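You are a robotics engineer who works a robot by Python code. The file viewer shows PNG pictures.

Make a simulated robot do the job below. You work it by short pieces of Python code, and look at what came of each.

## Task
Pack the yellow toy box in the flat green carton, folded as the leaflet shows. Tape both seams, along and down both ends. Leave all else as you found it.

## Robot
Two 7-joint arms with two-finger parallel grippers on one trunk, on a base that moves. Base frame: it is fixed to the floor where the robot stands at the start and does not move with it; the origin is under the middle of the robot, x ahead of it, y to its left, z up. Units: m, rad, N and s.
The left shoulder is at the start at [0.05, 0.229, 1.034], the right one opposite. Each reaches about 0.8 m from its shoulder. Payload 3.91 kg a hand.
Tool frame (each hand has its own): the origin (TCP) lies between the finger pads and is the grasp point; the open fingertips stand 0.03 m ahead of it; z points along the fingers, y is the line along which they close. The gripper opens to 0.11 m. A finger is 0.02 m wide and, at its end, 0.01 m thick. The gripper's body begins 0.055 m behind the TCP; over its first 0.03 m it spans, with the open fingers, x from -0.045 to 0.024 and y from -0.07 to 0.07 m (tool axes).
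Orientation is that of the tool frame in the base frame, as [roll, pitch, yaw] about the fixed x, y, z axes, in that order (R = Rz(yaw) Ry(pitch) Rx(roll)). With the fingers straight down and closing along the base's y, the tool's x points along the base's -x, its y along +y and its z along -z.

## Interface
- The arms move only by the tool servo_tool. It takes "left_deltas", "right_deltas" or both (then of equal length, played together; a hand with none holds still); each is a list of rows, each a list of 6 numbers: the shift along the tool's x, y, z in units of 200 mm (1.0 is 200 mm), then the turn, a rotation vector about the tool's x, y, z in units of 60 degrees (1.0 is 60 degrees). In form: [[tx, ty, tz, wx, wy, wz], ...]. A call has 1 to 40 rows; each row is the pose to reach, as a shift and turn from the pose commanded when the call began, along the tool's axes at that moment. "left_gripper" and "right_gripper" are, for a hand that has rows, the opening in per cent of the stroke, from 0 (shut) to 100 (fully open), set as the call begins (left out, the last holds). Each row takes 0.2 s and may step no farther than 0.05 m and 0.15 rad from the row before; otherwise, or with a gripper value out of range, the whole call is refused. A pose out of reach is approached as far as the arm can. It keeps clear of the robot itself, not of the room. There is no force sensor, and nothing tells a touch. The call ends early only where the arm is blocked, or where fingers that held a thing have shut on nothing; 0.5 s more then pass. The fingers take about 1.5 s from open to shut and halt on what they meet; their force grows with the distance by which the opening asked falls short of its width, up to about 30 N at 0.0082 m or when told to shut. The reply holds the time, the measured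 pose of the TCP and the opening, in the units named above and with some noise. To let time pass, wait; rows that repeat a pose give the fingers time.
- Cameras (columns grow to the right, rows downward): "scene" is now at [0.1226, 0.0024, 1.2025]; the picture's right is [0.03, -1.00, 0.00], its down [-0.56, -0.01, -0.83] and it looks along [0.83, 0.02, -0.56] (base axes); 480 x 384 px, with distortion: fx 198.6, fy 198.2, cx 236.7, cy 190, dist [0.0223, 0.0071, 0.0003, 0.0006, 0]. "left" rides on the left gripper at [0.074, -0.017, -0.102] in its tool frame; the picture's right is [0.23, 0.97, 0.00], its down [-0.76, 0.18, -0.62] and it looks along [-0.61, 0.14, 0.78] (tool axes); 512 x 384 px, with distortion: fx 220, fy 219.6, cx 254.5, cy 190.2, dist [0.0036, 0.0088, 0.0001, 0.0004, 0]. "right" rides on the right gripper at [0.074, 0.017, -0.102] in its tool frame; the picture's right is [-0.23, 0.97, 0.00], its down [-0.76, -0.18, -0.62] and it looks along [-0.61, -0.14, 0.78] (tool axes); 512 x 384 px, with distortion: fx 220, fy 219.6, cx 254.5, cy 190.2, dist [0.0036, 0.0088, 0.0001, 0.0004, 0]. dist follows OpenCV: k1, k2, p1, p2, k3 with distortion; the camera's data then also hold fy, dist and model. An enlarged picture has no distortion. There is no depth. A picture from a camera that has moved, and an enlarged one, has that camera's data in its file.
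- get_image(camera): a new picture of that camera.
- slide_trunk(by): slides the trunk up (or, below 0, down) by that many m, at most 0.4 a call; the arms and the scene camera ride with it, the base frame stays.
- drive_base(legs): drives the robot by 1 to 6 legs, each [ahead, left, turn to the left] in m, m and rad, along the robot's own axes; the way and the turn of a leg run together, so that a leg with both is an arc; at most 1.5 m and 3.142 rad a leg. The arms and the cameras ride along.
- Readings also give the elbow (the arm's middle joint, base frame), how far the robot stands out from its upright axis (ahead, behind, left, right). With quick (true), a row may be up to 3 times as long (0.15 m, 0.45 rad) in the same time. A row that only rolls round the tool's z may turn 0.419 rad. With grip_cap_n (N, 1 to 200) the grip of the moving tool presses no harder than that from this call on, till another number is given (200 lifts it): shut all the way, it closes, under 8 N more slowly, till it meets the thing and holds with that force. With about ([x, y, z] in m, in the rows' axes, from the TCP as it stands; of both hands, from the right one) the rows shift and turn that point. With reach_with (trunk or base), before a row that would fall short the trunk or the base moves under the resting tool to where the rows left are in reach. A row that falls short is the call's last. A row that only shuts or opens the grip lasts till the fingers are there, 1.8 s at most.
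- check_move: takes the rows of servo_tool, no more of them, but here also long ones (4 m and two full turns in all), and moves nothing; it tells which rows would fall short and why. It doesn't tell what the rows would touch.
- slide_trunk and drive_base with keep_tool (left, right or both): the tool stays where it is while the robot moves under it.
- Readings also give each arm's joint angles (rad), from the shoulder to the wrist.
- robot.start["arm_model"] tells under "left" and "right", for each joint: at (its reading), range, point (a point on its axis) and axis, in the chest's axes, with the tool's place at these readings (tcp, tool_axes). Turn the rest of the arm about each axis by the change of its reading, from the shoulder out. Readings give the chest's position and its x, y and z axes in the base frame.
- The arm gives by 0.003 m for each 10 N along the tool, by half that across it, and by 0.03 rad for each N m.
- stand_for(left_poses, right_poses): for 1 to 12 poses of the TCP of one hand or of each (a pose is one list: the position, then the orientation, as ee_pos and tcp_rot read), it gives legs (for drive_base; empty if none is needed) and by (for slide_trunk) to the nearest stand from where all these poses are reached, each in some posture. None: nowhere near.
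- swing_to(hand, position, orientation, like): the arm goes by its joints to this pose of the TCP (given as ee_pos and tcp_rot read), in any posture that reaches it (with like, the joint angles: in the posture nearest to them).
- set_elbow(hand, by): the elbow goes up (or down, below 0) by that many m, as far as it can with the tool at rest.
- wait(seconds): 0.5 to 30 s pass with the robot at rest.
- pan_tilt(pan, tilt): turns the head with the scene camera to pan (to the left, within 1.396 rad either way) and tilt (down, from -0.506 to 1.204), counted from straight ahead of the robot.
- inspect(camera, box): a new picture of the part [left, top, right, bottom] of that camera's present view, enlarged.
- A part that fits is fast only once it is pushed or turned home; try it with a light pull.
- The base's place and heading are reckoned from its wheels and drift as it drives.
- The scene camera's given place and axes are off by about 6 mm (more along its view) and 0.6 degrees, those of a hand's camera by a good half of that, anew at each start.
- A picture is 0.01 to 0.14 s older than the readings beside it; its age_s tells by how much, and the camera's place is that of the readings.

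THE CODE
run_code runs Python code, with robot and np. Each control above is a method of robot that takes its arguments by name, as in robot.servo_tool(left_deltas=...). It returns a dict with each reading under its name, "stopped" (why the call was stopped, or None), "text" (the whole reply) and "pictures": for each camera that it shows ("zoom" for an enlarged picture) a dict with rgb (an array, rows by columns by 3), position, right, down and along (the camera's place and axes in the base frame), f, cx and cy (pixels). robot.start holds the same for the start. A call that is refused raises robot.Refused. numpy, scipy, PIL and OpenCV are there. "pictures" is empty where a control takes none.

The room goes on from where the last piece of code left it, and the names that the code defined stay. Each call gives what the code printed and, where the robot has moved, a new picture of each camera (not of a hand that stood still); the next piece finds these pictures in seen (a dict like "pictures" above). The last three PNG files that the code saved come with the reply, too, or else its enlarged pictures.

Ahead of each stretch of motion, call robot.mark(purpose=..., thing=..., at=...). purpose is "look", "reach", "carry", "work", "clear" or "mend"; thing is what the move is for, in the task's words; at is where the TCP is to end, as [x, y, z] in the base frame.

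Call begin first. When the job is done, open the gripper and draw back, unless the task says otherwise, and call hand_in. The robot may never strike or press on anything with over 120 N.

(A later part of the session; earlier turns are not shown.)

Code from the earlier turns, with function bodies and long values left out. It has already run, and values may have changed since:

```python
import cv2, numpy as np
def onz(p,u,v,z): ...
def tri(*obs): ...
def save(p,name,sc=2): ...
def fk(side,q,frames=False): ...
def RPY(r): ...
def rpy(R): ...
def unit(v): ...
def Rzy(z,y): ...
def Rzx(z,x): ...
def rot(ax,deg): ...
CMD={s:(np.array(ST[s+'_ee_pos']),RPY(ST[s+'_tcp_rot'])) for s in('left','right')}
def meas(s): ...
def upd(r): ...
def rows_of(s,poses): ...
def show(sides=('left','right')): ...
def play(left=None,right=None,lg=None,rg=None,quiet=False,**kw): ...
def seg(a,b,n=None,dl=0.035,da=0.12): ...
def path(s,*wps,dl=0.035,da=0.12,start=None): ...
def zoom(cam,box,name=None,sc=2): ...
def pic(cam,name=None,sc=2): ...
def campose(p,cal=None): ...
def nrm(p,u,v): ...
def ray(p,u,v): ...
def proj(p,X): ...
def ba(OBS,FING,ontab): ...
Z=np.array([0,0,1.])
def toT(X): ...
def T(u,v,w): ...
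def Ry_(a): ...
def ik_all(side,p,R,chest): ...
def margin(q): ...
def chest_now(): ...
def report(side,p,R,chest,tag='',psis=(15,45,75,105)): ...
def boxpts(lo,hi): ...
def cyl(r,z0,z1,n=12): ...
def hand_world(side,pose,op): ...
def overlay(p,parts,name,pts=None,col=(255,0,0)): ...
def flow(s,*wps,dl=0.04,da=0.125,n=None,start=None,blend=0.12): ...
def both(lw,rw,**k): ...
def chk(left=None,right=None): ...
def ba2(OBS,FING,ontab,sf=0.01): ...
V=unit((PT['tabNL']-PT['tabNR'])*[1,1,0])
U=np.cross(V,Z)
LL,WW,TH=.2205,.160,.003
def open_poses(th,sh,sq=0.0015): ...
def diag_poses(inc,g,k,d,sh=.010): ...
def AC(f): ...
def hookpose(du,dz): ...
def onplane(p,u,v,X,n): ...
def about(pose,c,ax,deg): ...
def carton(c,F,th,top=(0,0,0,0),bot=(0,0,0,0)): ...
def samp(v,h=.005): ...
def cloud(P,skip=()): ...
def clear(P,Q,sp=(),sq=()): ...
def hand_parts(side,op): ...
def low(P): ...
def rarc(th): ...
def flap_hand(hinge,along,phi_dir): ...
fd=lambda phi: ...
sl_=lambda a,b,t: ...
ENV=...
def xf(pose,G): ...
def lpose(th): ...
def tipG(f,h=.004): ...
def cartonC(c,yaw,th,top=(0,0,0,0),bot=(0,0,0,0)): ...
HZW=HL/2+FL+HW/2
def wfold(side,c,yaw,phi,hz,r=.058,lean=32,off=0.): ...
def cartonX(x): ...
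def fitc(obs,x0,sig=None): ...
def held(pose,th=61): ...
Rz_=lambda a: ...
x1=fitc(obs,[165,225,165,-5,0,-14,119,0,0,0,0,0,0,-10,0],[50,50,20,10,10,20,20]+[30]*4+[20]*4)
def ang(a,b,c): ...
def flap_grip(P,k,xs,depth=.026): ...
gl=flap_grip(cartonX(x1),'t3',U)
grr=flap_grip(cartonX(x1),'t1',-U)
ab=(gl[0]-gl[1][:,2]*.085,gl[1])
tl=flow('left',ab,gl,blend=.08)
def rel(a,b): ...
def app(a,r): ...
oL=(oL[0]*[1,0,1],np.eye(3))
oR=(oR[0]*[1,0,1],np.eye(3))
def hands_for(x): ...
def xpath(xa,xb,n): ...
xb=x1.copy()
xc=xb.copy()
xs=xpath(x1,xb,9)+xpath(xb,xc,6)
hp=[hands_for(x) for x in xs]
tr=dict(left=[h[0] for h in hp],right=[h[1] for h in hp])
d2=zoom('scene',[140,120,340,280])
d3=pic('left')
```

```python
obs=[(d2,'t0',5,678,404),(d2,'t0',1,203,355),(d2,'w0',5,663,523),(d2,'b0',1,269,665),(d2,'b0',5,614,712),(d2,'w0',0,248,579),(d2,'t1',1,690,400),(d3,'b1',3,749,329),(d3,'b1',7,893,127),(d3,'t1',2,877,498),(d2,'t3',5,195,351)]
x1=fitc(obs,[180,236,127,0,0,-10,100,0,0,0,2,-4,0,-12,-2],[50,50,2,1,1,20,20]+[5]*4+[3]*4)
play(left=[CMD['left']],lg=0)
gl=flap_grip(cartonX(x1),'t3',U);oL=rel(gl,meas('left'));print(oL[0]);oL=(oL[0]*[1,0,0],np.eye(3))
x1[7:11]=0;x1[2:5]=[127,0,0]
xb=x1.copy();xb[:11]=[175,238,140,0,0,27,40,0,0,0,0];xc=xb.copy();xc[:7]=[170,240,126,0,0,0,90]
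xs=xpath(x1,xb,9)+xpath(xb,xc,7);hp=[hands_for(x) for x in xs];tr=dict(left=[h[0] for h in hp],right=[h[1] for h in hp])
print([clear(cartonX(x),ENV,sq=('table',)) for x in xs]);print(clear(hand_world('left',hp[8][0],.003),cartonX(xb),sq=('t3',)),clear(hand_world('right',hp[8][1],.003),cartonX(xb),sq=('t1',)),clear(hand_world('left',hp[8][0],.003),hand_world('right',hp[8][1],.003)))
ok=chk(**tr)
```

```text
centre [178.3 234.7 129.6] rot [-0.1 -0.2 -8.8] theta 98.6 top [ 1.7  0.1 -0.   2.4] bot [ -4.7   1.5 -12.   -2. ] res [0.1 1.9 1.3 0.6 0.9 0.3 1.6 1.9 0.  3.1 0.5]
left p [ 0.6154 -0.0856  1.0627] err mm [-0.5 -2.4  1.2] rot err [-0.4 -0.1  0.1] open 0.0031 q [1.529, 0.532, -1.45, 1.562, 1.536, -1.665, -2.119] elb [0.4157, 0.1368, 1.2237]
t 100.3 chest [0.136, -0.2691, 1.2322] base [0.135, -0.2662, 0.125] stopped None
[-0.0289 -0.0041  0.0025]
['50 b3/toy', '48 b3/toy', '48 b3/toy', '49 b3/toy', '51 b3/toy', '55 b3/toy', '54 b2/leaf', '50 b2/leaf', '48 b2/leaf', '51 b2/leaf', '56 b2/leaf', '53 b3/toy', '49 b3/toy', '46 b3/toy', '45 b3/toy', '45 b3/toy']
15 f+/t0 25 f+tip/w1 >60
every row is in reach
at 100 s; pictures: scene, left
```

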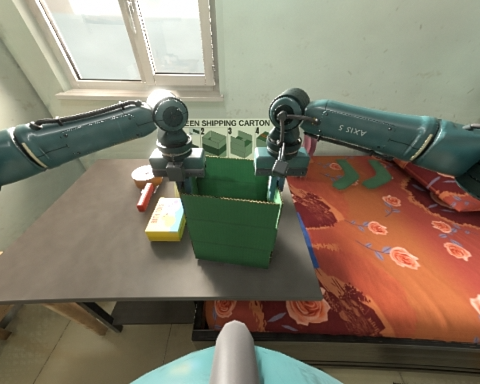

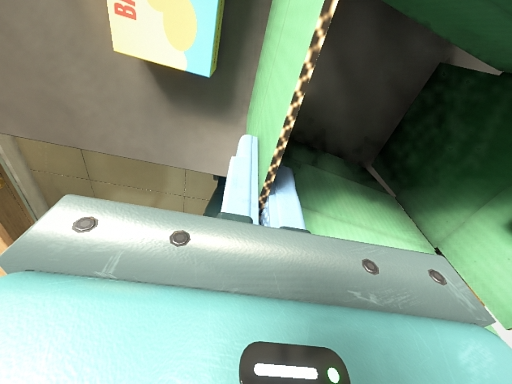

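```python
xb[:7]=[175,238,138,0,0,25,44];xc[:7]=[170,240,125,0,0,0,90]
xs=xpath(x1,xb,8)+xpath(xb,xc,7);hp=[hands_for(x) for x in xs];tr=dict(left=[h[0] for h in hp],right=[h[1] for h in hp])
robot.mark(purpose='work',thing='flat green carton',at=hp[-1][0][0].tolist())
play(**tr)
robot.mark(purpose='clear',thing='flat green carton',at=CMD['left'][0].tolist())
play(left=[CMD['left']],lg=40)
d2=zoom('scene',[140,120,340,280]);overlay(d2,cartonX(xc),'a.png');d3=pic('left');overlay(d3,cartonX(xc),'b.png');d4=pic('right');overlay(d4,cartonX(xc),'c.png')
```

```text
left p [ 0.5903 -0.0845  1.0611] err mm [ 0.  -0.3  0.4] rot err [-0.1 -0.1 -0.2] open 0.0029 q [1.52, 0.585, -1.447, 1.684, 1.538, -1.669, -2.056] elb [0.4049, 0.151, 1.2225]
right p [ 0.6466 -0.3056  1.0651] err mm [ 0.6 -3.   2.7] rot err [ 0.1  0.1 -0.2] open 0.003 q [1.566, 0.456, -1.496, 1.508, -1.576, 1.644, -2.082] elb [0.5135, -0.573, 1.2327]
t 103.6 chest [0.1356, -0.2692, 1.2327] base [0.1349, -0.2662, 0.125] stopped None
left p [ 0.5906 -0.0856  1.0616] err mm [ 0.3 -1.4  0.9] rot err [-0.1 -0.2 -0.1] open 0.0442 q [1.518, 0.585, -1.445, 1.688, 1.536, -1.669, -2.054] elb [0.4047, 0.1524, 1.2215]
t 104.6 chest [0.136, -0.2691, 1.2326] base [0.135, -0.2662, 0.125] stopped None
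at 105 s; pictures: scene, right, left, a.png, b.png, c.png
```

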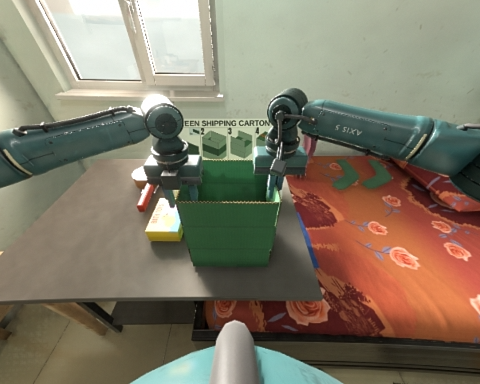

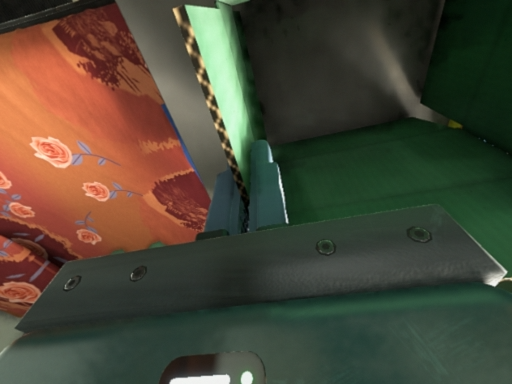

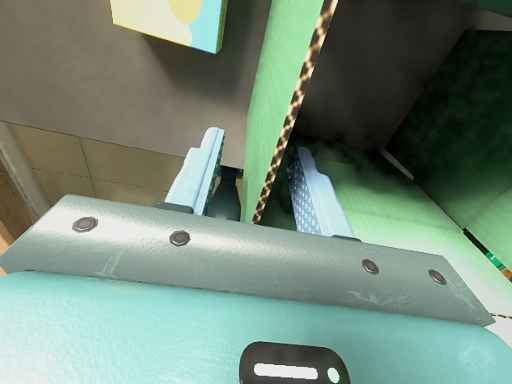

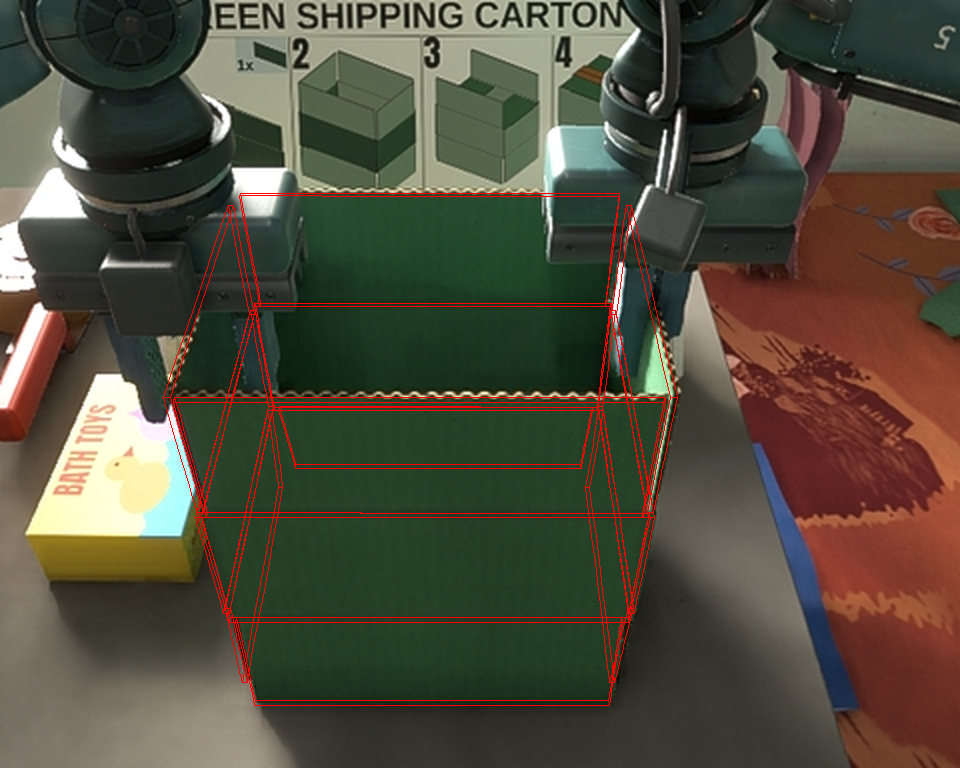

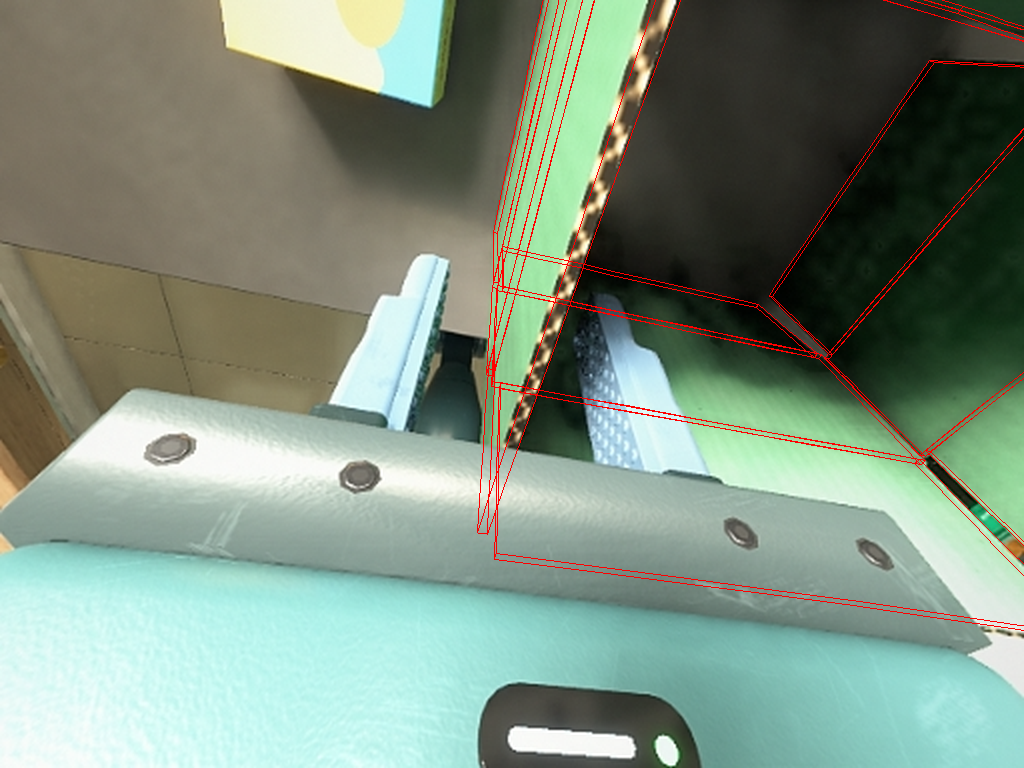

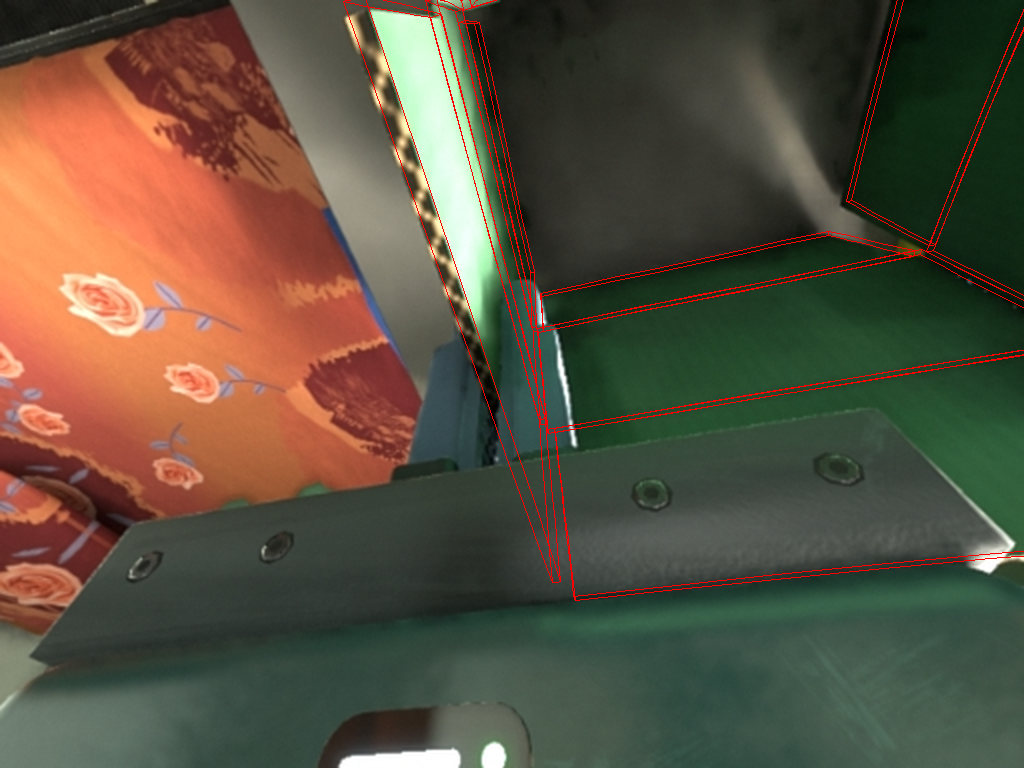

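```python
play(right=[CMD['right']],rg=45)
d2=zoom('scene',[140,120,340,280]);overlay(d2,cartonX(xc),'a.png');d1=zoom('scene',[165,175,295,279],'b.png');d4=pic('right');overlay(d4,cartonX(xc),'c.png');d3=pic('left')
```

```text
right p [ 0.6462 -0.303   1.0631] err mm [ 0.2 -0.4  0.7] rot err [ 0.1  0.1 -0.1] open 0.0498 q [1.564, 0.456, -1.496, 1.51, -1.58, 1.641, -2.082] elb [0.5134, -0.5738, 1.2337]
t 105.6 chest [0.136, -0.2691, 1.2326] base [0.135, -0.2662, 0.125] stopped None
at 106 s; pictures: scene, right, a.png, b.png, c.png
```

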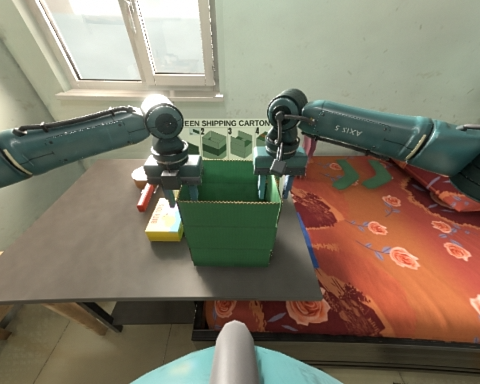

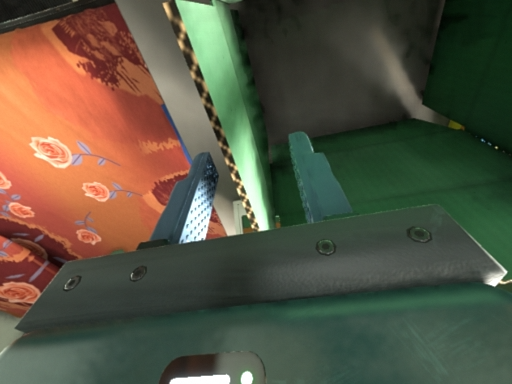

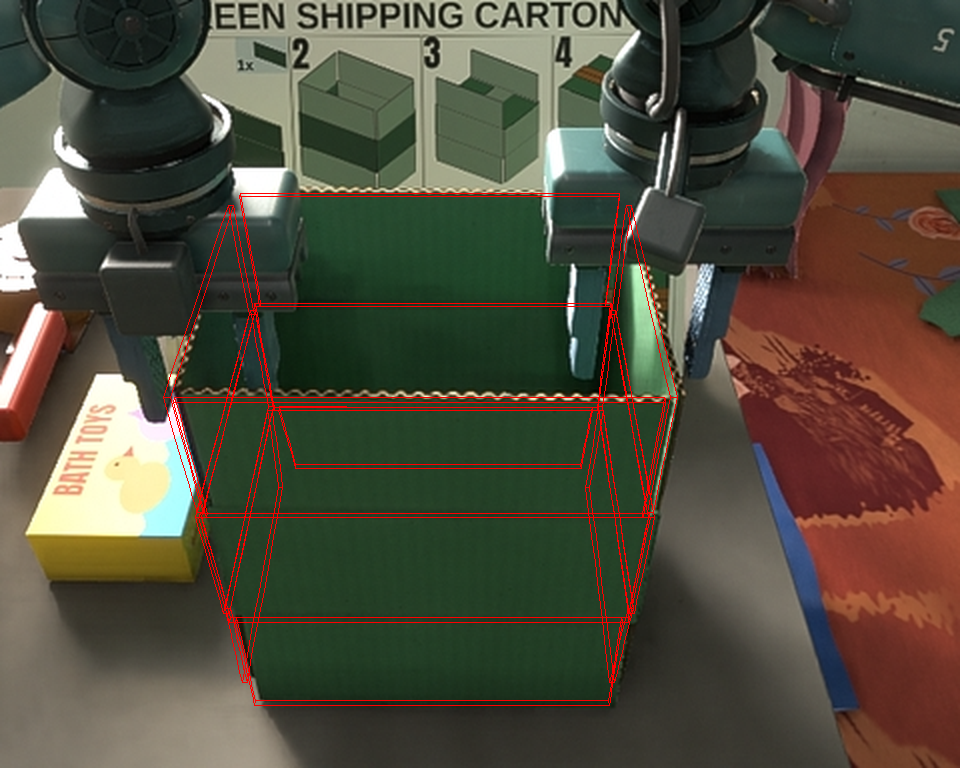

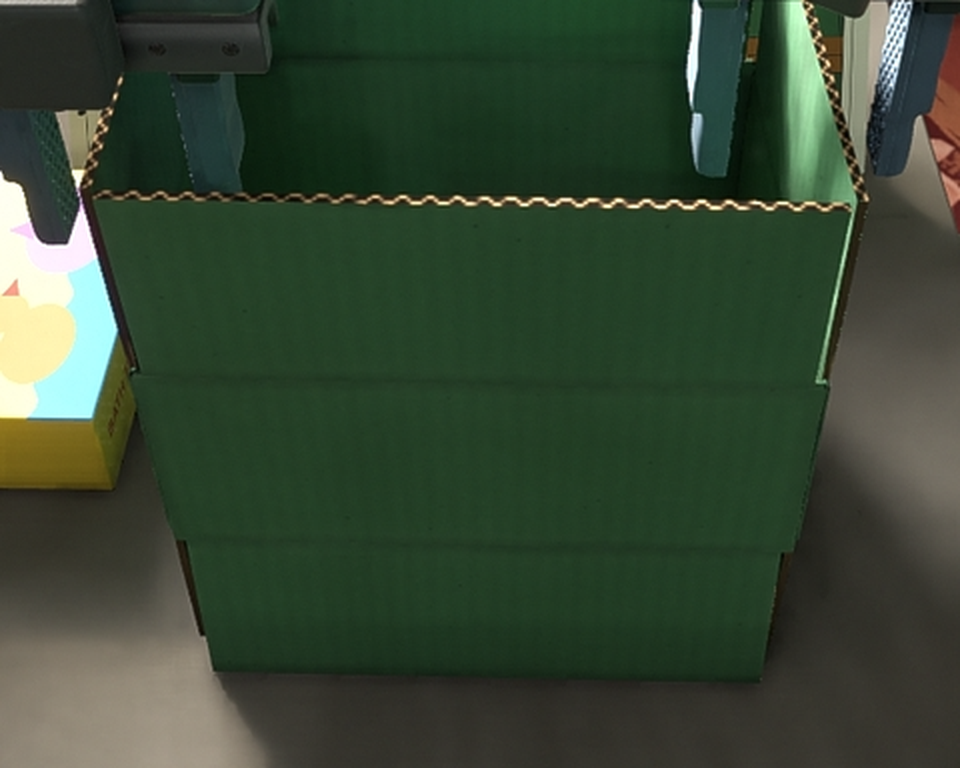

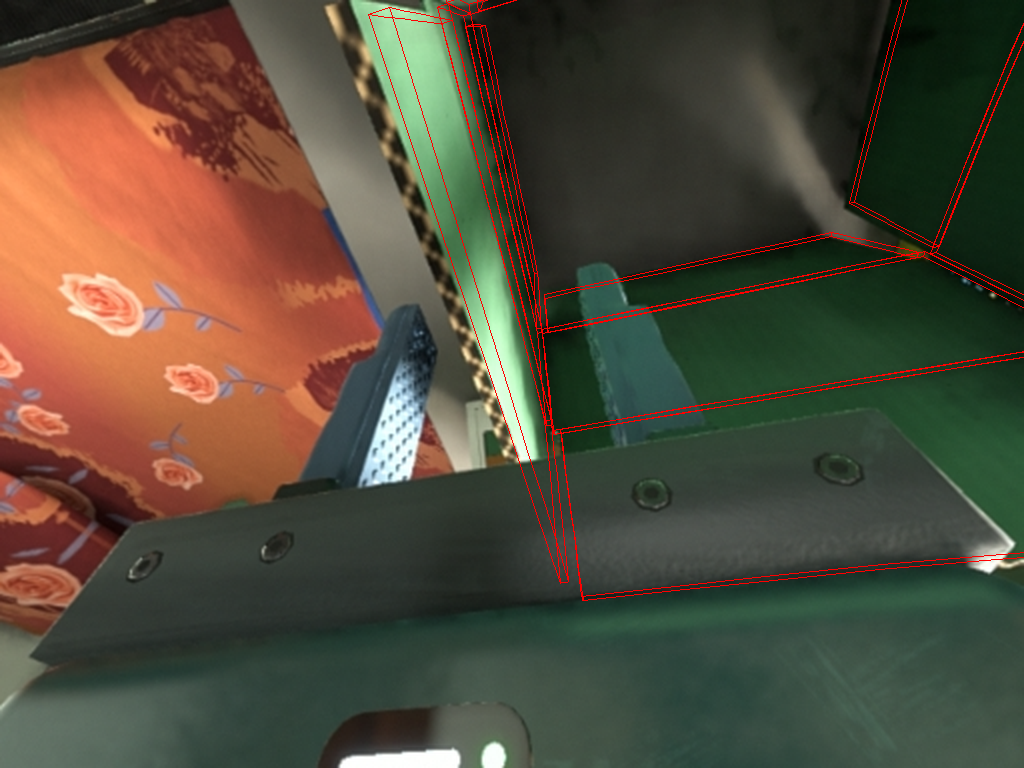

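```python
obs=[(d1,'t0',5,850,212),(d1,'t0',1,94,200),(d1,'w0',5,829,384),(d1,'w0',1,130,375),(d1,'b0',1,214,670),(d1,'b0',5,761,681),(d1,'t1',1,868,199),(d1,'t3',5,81,187),(d4,'t1',1,324,6),(d4,'b3',3,842,205),(d4,'b2',7,823,235)]
x1=fitc(obs,[170,240,126,0,0,0,90,0,0,0,0,-4,0,-12,-2],[50,50,1,.3,.5,20,20]+[5]*4+[2]*4)
CC=T(x1[0]/1e3,x1[1]/1e3,0);YW=x1[5]+(x1[6]-90)/2
l0,r0=CMD['left'],CMD['right']
def wfold(side,c,yaw,phi,hz,r=.060,lean=30,off=0.,xs=None):
    s=1 if side=='left' else -1;Ry=rot(Z,yaw);o=s*Ry@V;u=Ry@U*(xs or s);a=np.radians(phi);l=np.radians(lean)
    f=Z*np.cos(a)-o*np.sin(a);n=o*np.cos(a)+Z*np.sin(a)
    R=Rzx(-Z*np.cos(l)-o*np.sin(l),u);inner=-o*np.cos(l)+Z*np.sin(l)
    X=c+o*LL/2+Z*hz+f*r+n*(TH+.003+off)
    return (X-inner*.0075-R[:,2]*.027,R)
pl=wfold('left',CC,YW,0,HZW,off=.014);pr=wfold('right',CC,YW,0,HZW,off=.016)
lu=(l0[0]+Z*.07,l0[1]);ru=(r0[0]+Z*.07,r0[1])
tr=both([lu],[ru],dl=.03)
tr2=dict(left=flow('left',(pl[0]+Z*.035,sl_(l0[1],pl[1],.65)),pl,start=lu,n=6),right=flow('right',(pr[0]+Z*.035,sl_(r0[1],pr[1],.65)),pr,start=ru,n=6))
Cn=cartonX(x1)
for s in('left','right'): print([clear(hand_world(s,p,max(0,.05-.012*i)),Cn) for i,p in enumerate(tr2[s])])
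if chk(left=tr['left']+tr2['left'],right=tr['right']+tr2['right']):
    play(**tr,quiet=True)
    robot.mark(purpose='reach',thing='flat green carton',at=pl[0].tolist())
    play(**tr2,lg=0,rg=0)
d2=zoom('scene',[140,120,340,280]);overlay(d2,Cn,'a.png');d3=pic('left');overlay(d3,Cn,'b.png');d1=zoom('scene',[175,145,295,241],'c.png')
```

```text
centre [169.2 235.5 127.1] rot [-0.1  0.9 -1.4] theta 90.7 top [-1.2 -0.5 -0.   0.6] bot [ -3.1  -0.  -12.2  -2.3] res [0.8 0.7 1.5 0.6 0.  0.4 1.2 0.3 0.1 0.5 0. ]
['18 f+tip/t3', '11 f+tip/t3', '11 f+tip/t3', '10 f+tip/t3', '13 f+tip/t3', '13 f+tip/t3']
['26 f-tip/t1', '13 f+tip/t1', '11 f+tip/t1', '11 f+tip/t1', '14 f+tip/t1', '14 f+tip/t1']
every row is in reach
left p [ 0.6152 -0.047   1.0888] err mm [-1.7 -0.2  1.4] rot err [ 0.1 -0.2  0.1] open 0.0 q [1.386, 0.808, -1.234, 1.581, 1.831, -1.419, -2.412] elb [0.3539, 0.2007, 1.1988]
right p [ 0.6469 -0.3492  1.0908] err mm [-0.4 -1.4  3.4] rot err [ 0.2 -0.  -0.2] open 0.0 q [1.389, 0.798, -1.246, 1.639, -1.337, 1.375, -2.306] elb [0.4674, -0.6708, 1.1987]
t 108.5 chest [0.1346, -0.269, 1.2323] base [0.135, -0.2662, 0.125] stopped None
at 108 s; pictures: scene, right, left, a.png, b.png, c.png
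```

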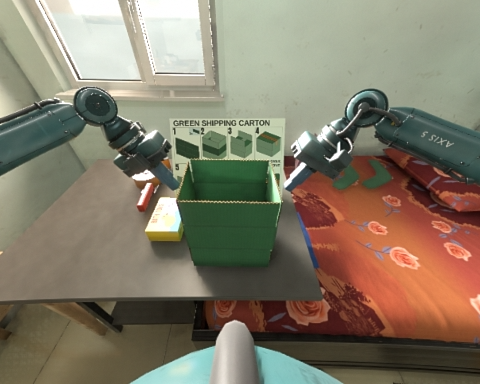

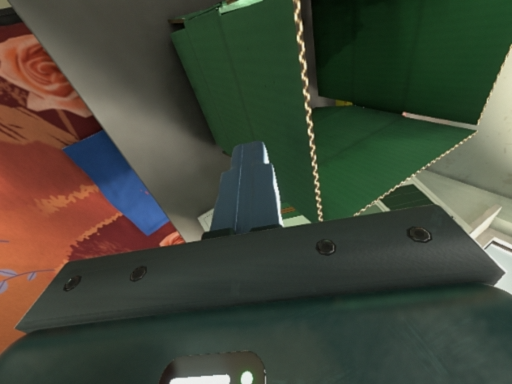

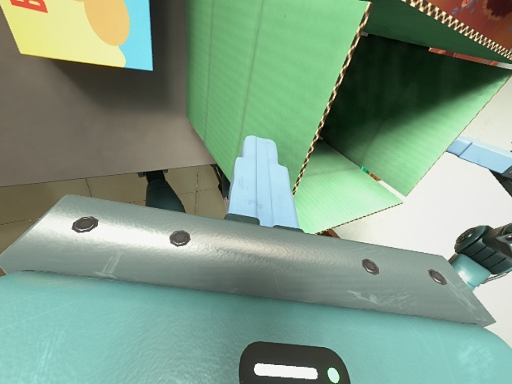

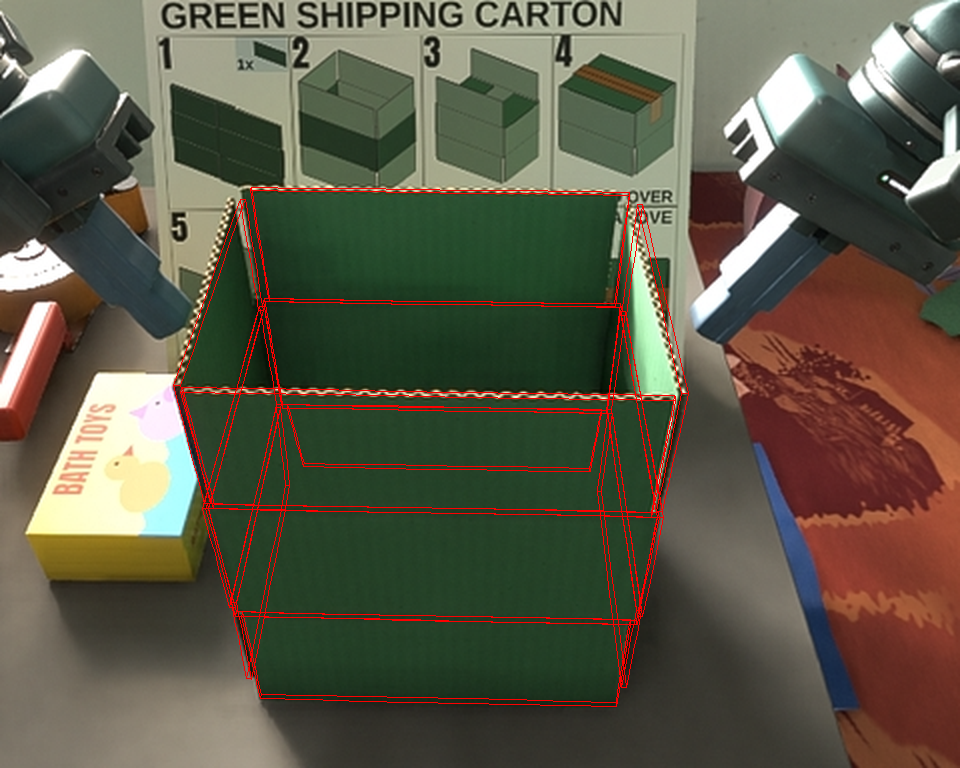

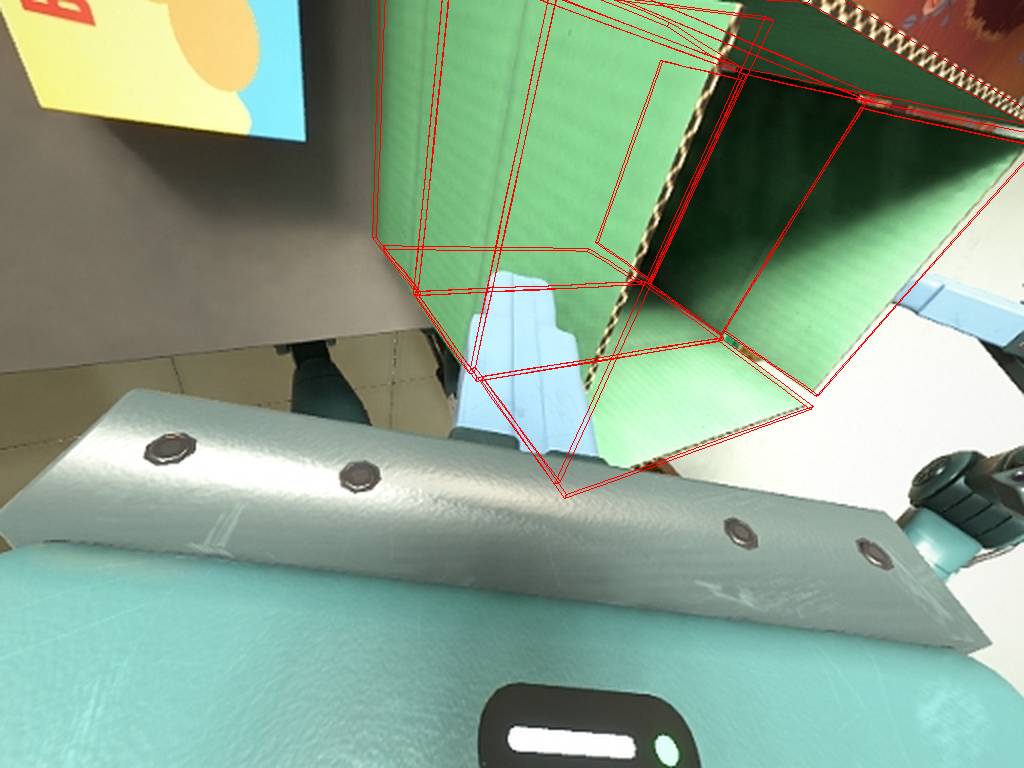

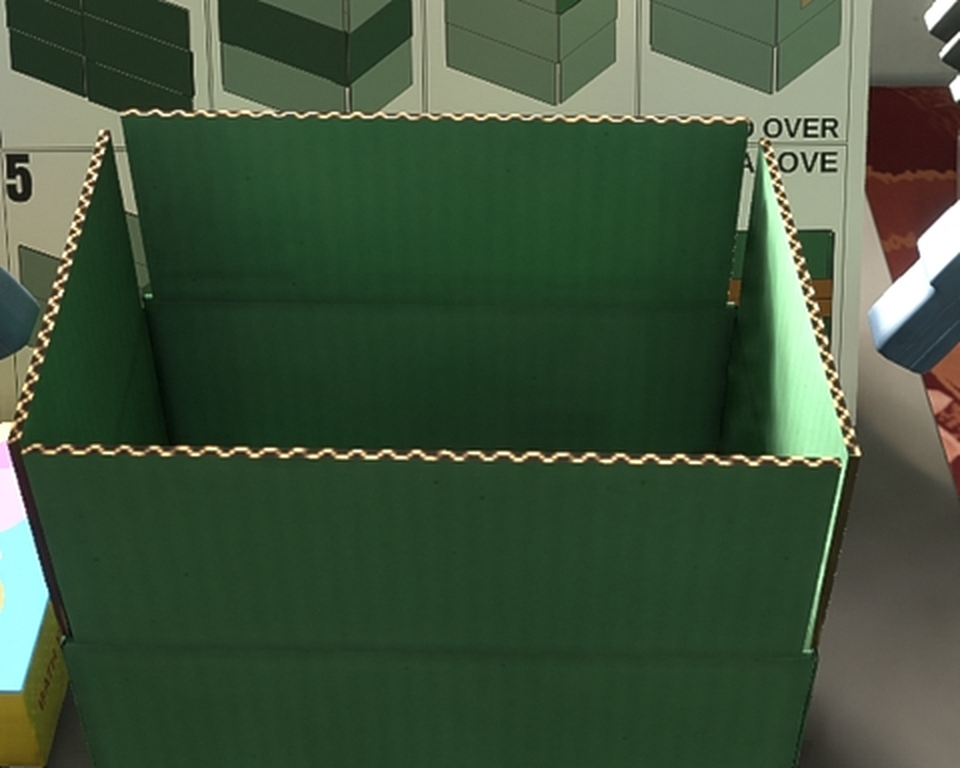

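```python
obs=[(d1,'t0',5,840,465),(d1,'t0',1,21,453),(d1,'w0',5,818,656),(d1,'w0',1,60,644),(d1,'t1',1,860,452),(d1,'t3',5,7,441),(d1,'t3',1,100,131),(d1,'t1',5,769,139),(d1,'t2',7,121,116),(d1,'t2',3,748,123),(d1,'w2',7,146,298),(d1,'w2',3,737,306),
 (d3,'t3',1,731,2),(d3,'b3',5,376,235),(d3,'t1',3,813,393),(d3,'t0',7,804,404),(d3,'t1',2,722,332),(d3,'t1',6,860,108),(d2,'b0',1,259,697),(d2,'b0',5,615,706)]
x1=fitc(obs,[170,238,126,0,0,-1,92,0,0,0,0,-3,0,-12,-2],[50,50,1,.3,.5,20,20]+[5]*4+[2]*4)
CC=T(x1[0]/1e3,x1[1]/1e3,0);YW=x1[5]+(x1[6]-90)/2
def wpair(phi,off=0,**k):
    a=wfold('left',CC,YW,phi,HZW,off=off,**k);b=wfold('right',CC,YW,phi,HZW,off=off,**k)
    return (a[0]+U*.006,a[1]),(b[0]-U*.004-Z*.001,b[1])
hp=[wpair(0,.003)]+[wpair(a) for a in(8,20,34,45,50)]
tr=dict(left=[h[0] for h in hp],right=[h[1] for h in hp])
full=[wpair(a) for a in(0,25,50,75,100,120,135)]
x=x1.copy();x[[8,10]]=135
print(clear(hand_world('left',full[-1][0],0),cartonX(x),sq=('t3',)),clear(hand_world('right',full[-1][1],0),cartonX(x),sq=('t1',)),clear(hand_world('left',full[4][0],0),hand_world('right',full[4][1],0)))
chk(left=[h[0] for h in full],right=[h[1] for h in full])
robot.mark(purpose='work',thing='flat green carton',at=full[-1][0][0].tolist())
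play(**tr)
x[[8,10]]=50;Cn=cartonX(x)
d2=zoom('scene',[140,120,340,280]);overlay(d2,Cn,'a.png');d3=pic('left');overlay(d3,Cn,'b.png');d4=pic('right');overlay(d4,Cn,'c.png')
```

```text
centre [170.3 238.3 126.4] rot [-0.2  0.4 -1.5] theta 92.7 top [-0.5  0.1 -0.8 -3. ] bot [ -3.4   0.  -12.   -0.3] res [0.4 0.2 1.3 1.  1.2 3.8 2.6 0.2 0.2 0.4 0.9 0.8 0.7 0.5 2.1 6.7 1.5 2.7
 0.9 0.5]
2 f-/w3 0 cam/t0 >60
every row is in reach
left p [ 0.6286 -0.1039  1.0715] err mm [0.2 1.2 1. ] rot err [ 0.3 -0.1 -0.1] open 0.0 q [1.367, 0.674, -1.264, 1.562, 1.749, -1.354, -2.309] elb [0.3827, 0.1684, 1.1893]
right p [ 0.6396 -0.2865  1.0712] err mm [ 0.6 -5.1  1.7] rot err [-0.2 -0.1 -0.2] open 0.0 q [1.393, 0.646, -1.307, 1.616, -1.405, 1.306, -2.206] elb [0.4911, -0.627, 1.1914]
t 110.1 chest [0.1356, -0.2692, 1.233] base [0.135, -0.2663, 0.125] stopped None
at 110 s; pictures: scene, right, left, a.png, b.png, c.png
```

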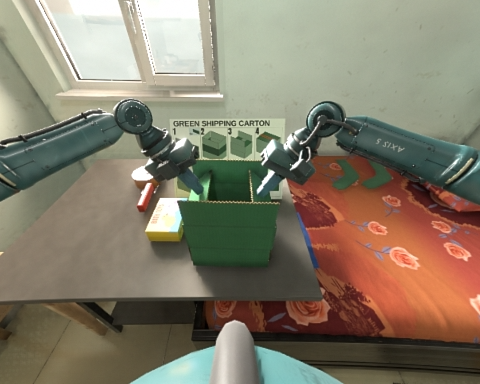

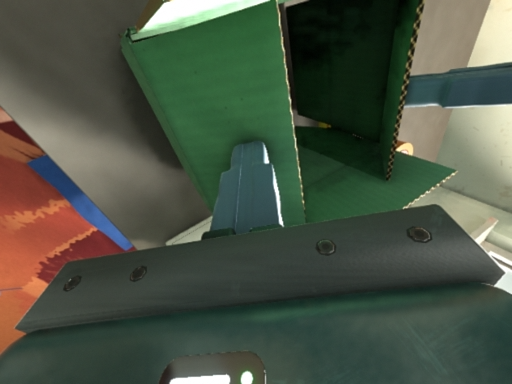

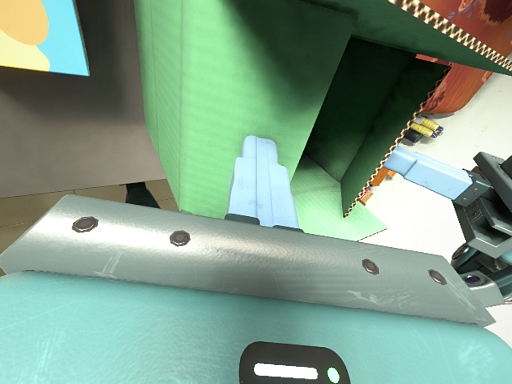

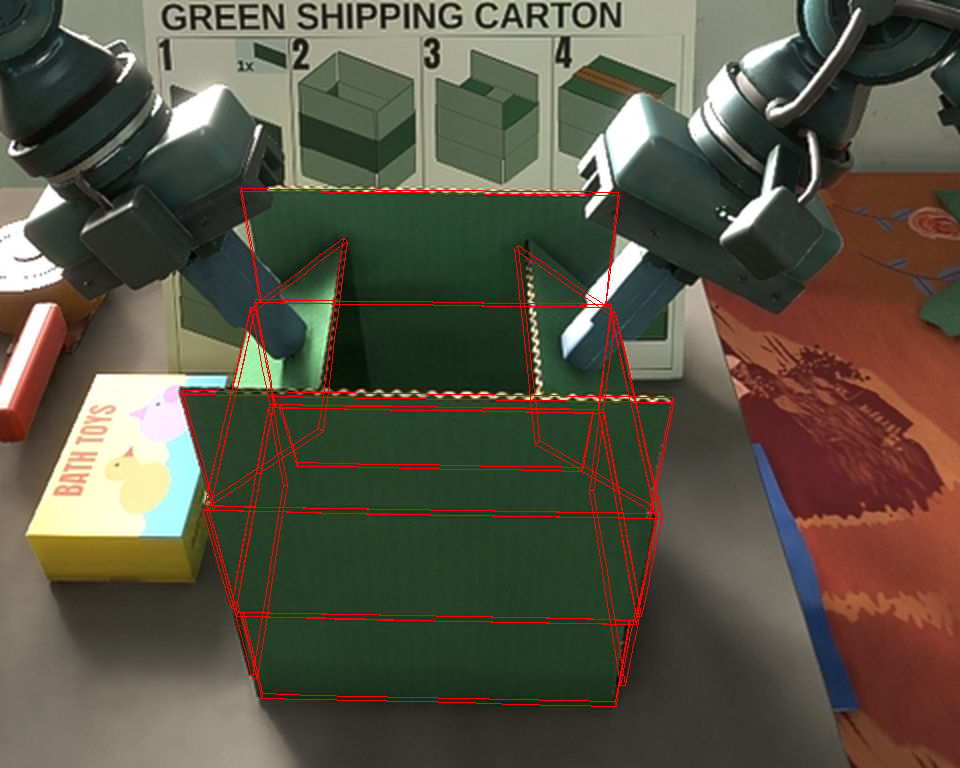

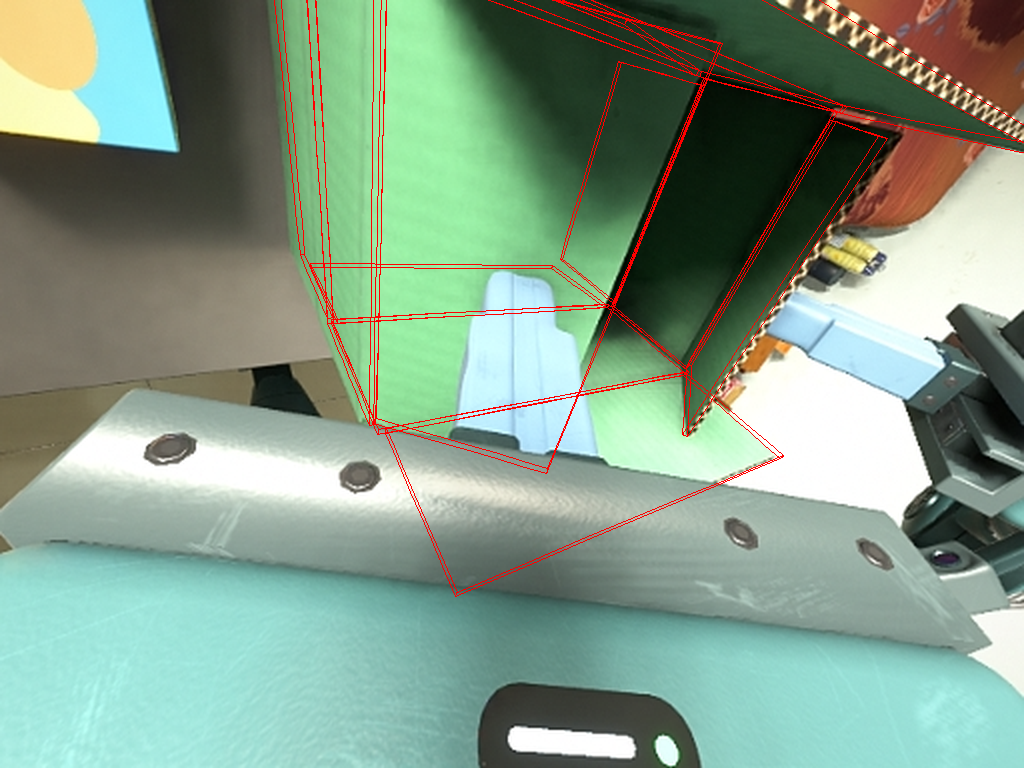

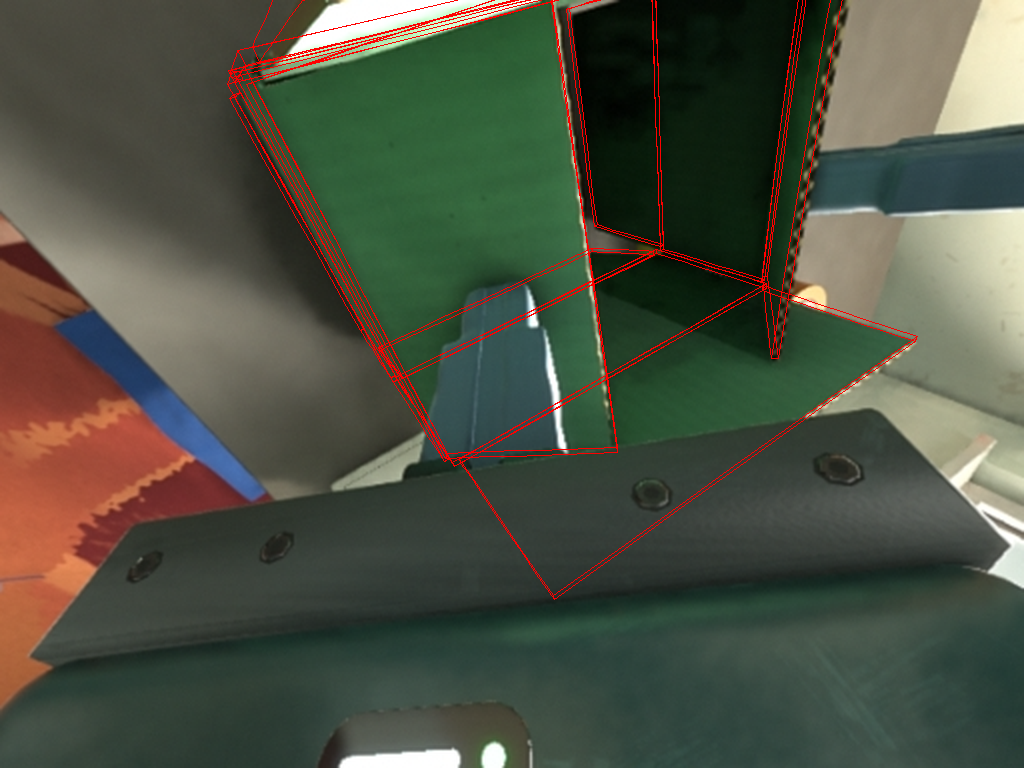

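```python
def wpair(phi,off=0,hz=None,roll=(0,0)):
    t=np.clip((phi-55)/70,0,1);k=dict(r=.060+.006*t,lean=30-9*t,off=off);out=[]
    for s,du,pt,rl in(('left',.006,-16,roll[0]),('right',-.004,16,roll[1])):
        a=wfold(s,CC,YW,phi,hz or HZW,**k);a=(a[0]+U*du,a[1]);tip=a[0]+a[1][:,2]*.029
        a=about(a,tip,V,pt*t);a=about(a,tip,a[1][:,2],rl*t);out.append(a)
    return out
for phi in(90,110,125,135):
    a,b=wpair(phi);x[[8,10]]=phi;Cn=cartonX(x)
    print(phi,clear(hand_world('left',a,0),Cn,sq=('t3',)),clear(hand_world('left',a,0),Cn,sp=('f',)),'|',clear(hand_world('right',b,0),Cn,sq=('t1',)),clear(hand_world('right',b,0),Cn,sp=('f',)),'|',clear(hand_world('left',a,0),hand_world('right',b,0)))
hp=[wpair(a) for a in(57,70,84,98,112,124,132)]
tr=dict(left=[h[0] for h in hp],right=[h[1] for h in hp]);ok=chk(**tr)
```

```text
90 25 bump/t0 25 bump/t0 | 26 bump/t2 26 bump/t2 | >60
110 13 bump/t0 13 bump/t0 | 13 bump/t2 13 bump/t2 | >60
125 2 bump/t0 2 bump/t0 | 2 bump/t2 2 bump/t2 | >60
135 1 bump/t0 1 bump/t0 | 0 bump/t2 0 bump/t2 | >60
every row is in reach
at 110 s; pictures: scene
```

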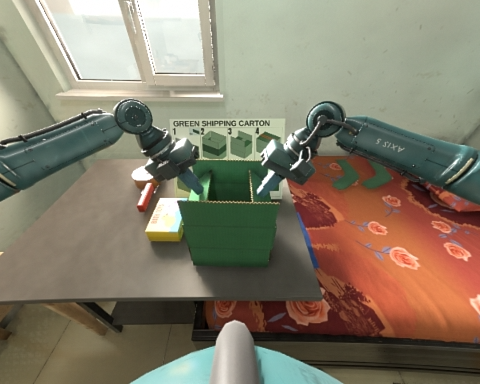

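```python
def wpair(phi,off=0,hz=None,pt=10,ln=21,du=.006):
    t=np.clip((phi-55)/70,0,1);k=dict(r=.060+.006*t,lean=30+(ln-30)*t,off=off);out=[]
    for s,sg in(('left',1),('right',-1)):
        a=wfold(s,CC,YW,phi,hz or HZW,**k);a=(a[0]+U*du*sg,a[1]);tip=a[0]+a[1][:,2]*.029
        out.append(about(a,tip,V,-sg*pt*t))
    return out
for pt in(6,8,10,12):
  for ln in(16,21):
    phi=134;a,b=wpair(phi,pt=pt,ln=ln);x[[8,10]]=phi;Cn=cartonX(x)
    print(pt,ln,clear(hand_world('left',a,0),Cn,sq=('t3',)),clear({'c':hand_world('left',a,0)['cam']},Cn),'|',clear(hand_world('right',b,0),Cn,sq=('t1',)),clear({'c':hand_world('right',b,0)['cam']},Cn))
```

```text
6 16 1 cam/t2 1 c/t2 | 1 cam/t0 1 c/t0
6 21 4 cam/t2 4 c/t2 | 1 cam/t0 1 c/t0
8 16 4 cam/t2 4 c/t2 | 3 cam/t0 3 c/t0
8 21 7 cam/t2 7 c/t2 | 2 cam/t0 2 c/t0
10 16 9 cam/t2 9 c/t2 | 8 cam/t0 8 c/t0
10 21 9 f-/w3 10 c/t2 | 6 cam/t0 6 c/t0
12 16 9 bump/t0 15 c/t2 | 11 bump/t2 13 c/t0
12 21 9 bump/t0 14 c/t2 | 9 f-/w1 12 c/t0
at 110 s; pictures: none, as the robot has not moved
```

```python
hp=[wpair(a,pt=12,ln=19) for a in(57,70,84,98,112,124,132,135)]
tr=dict(left=[h[0] for h in hp],right=[h[1] for h in hp])
if chk(**tr): play(**tr)
x[[8,10]]=135;Cn=cartonX(x)
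d2=zoom('scene',[140,120,340,280]);overlay(d2,Cn,'a.png');d3=pic('left');overlay(d3,Cn,'b.png');d4=pic('right');overlay(d4,Cn,'c.png')
```

```text
every row is in reach
left p [ 0.6232 -0.1206  0.9896] err mm [-1.  -2.   1.8] rot err [-0.1 -0.3 -0.4] open 0.0 q [1.311, 0.649, -1.44, 1.716, 1.354, -1.178, -2.135] elb [0.383, 0.1675, 1.1723]
right p [ 0.6404 -0.269   0.9944] err mm [-0.8 -0.9  6.6] rot err [0.2 0.  0.1] open 0.0 q [1.349, 0.442, -1.426, 1.332, -1.403, 1.442, -2.246] elb [0.5079, -0.5674, 1.1719]
t 112.2 chest [0.1351, -0.2691, 1.2325] base [0.1349, -0.2662, 0.125] stopped None
at 112 s; pictures: scene, right, left, a.png, b.png, c.png
```

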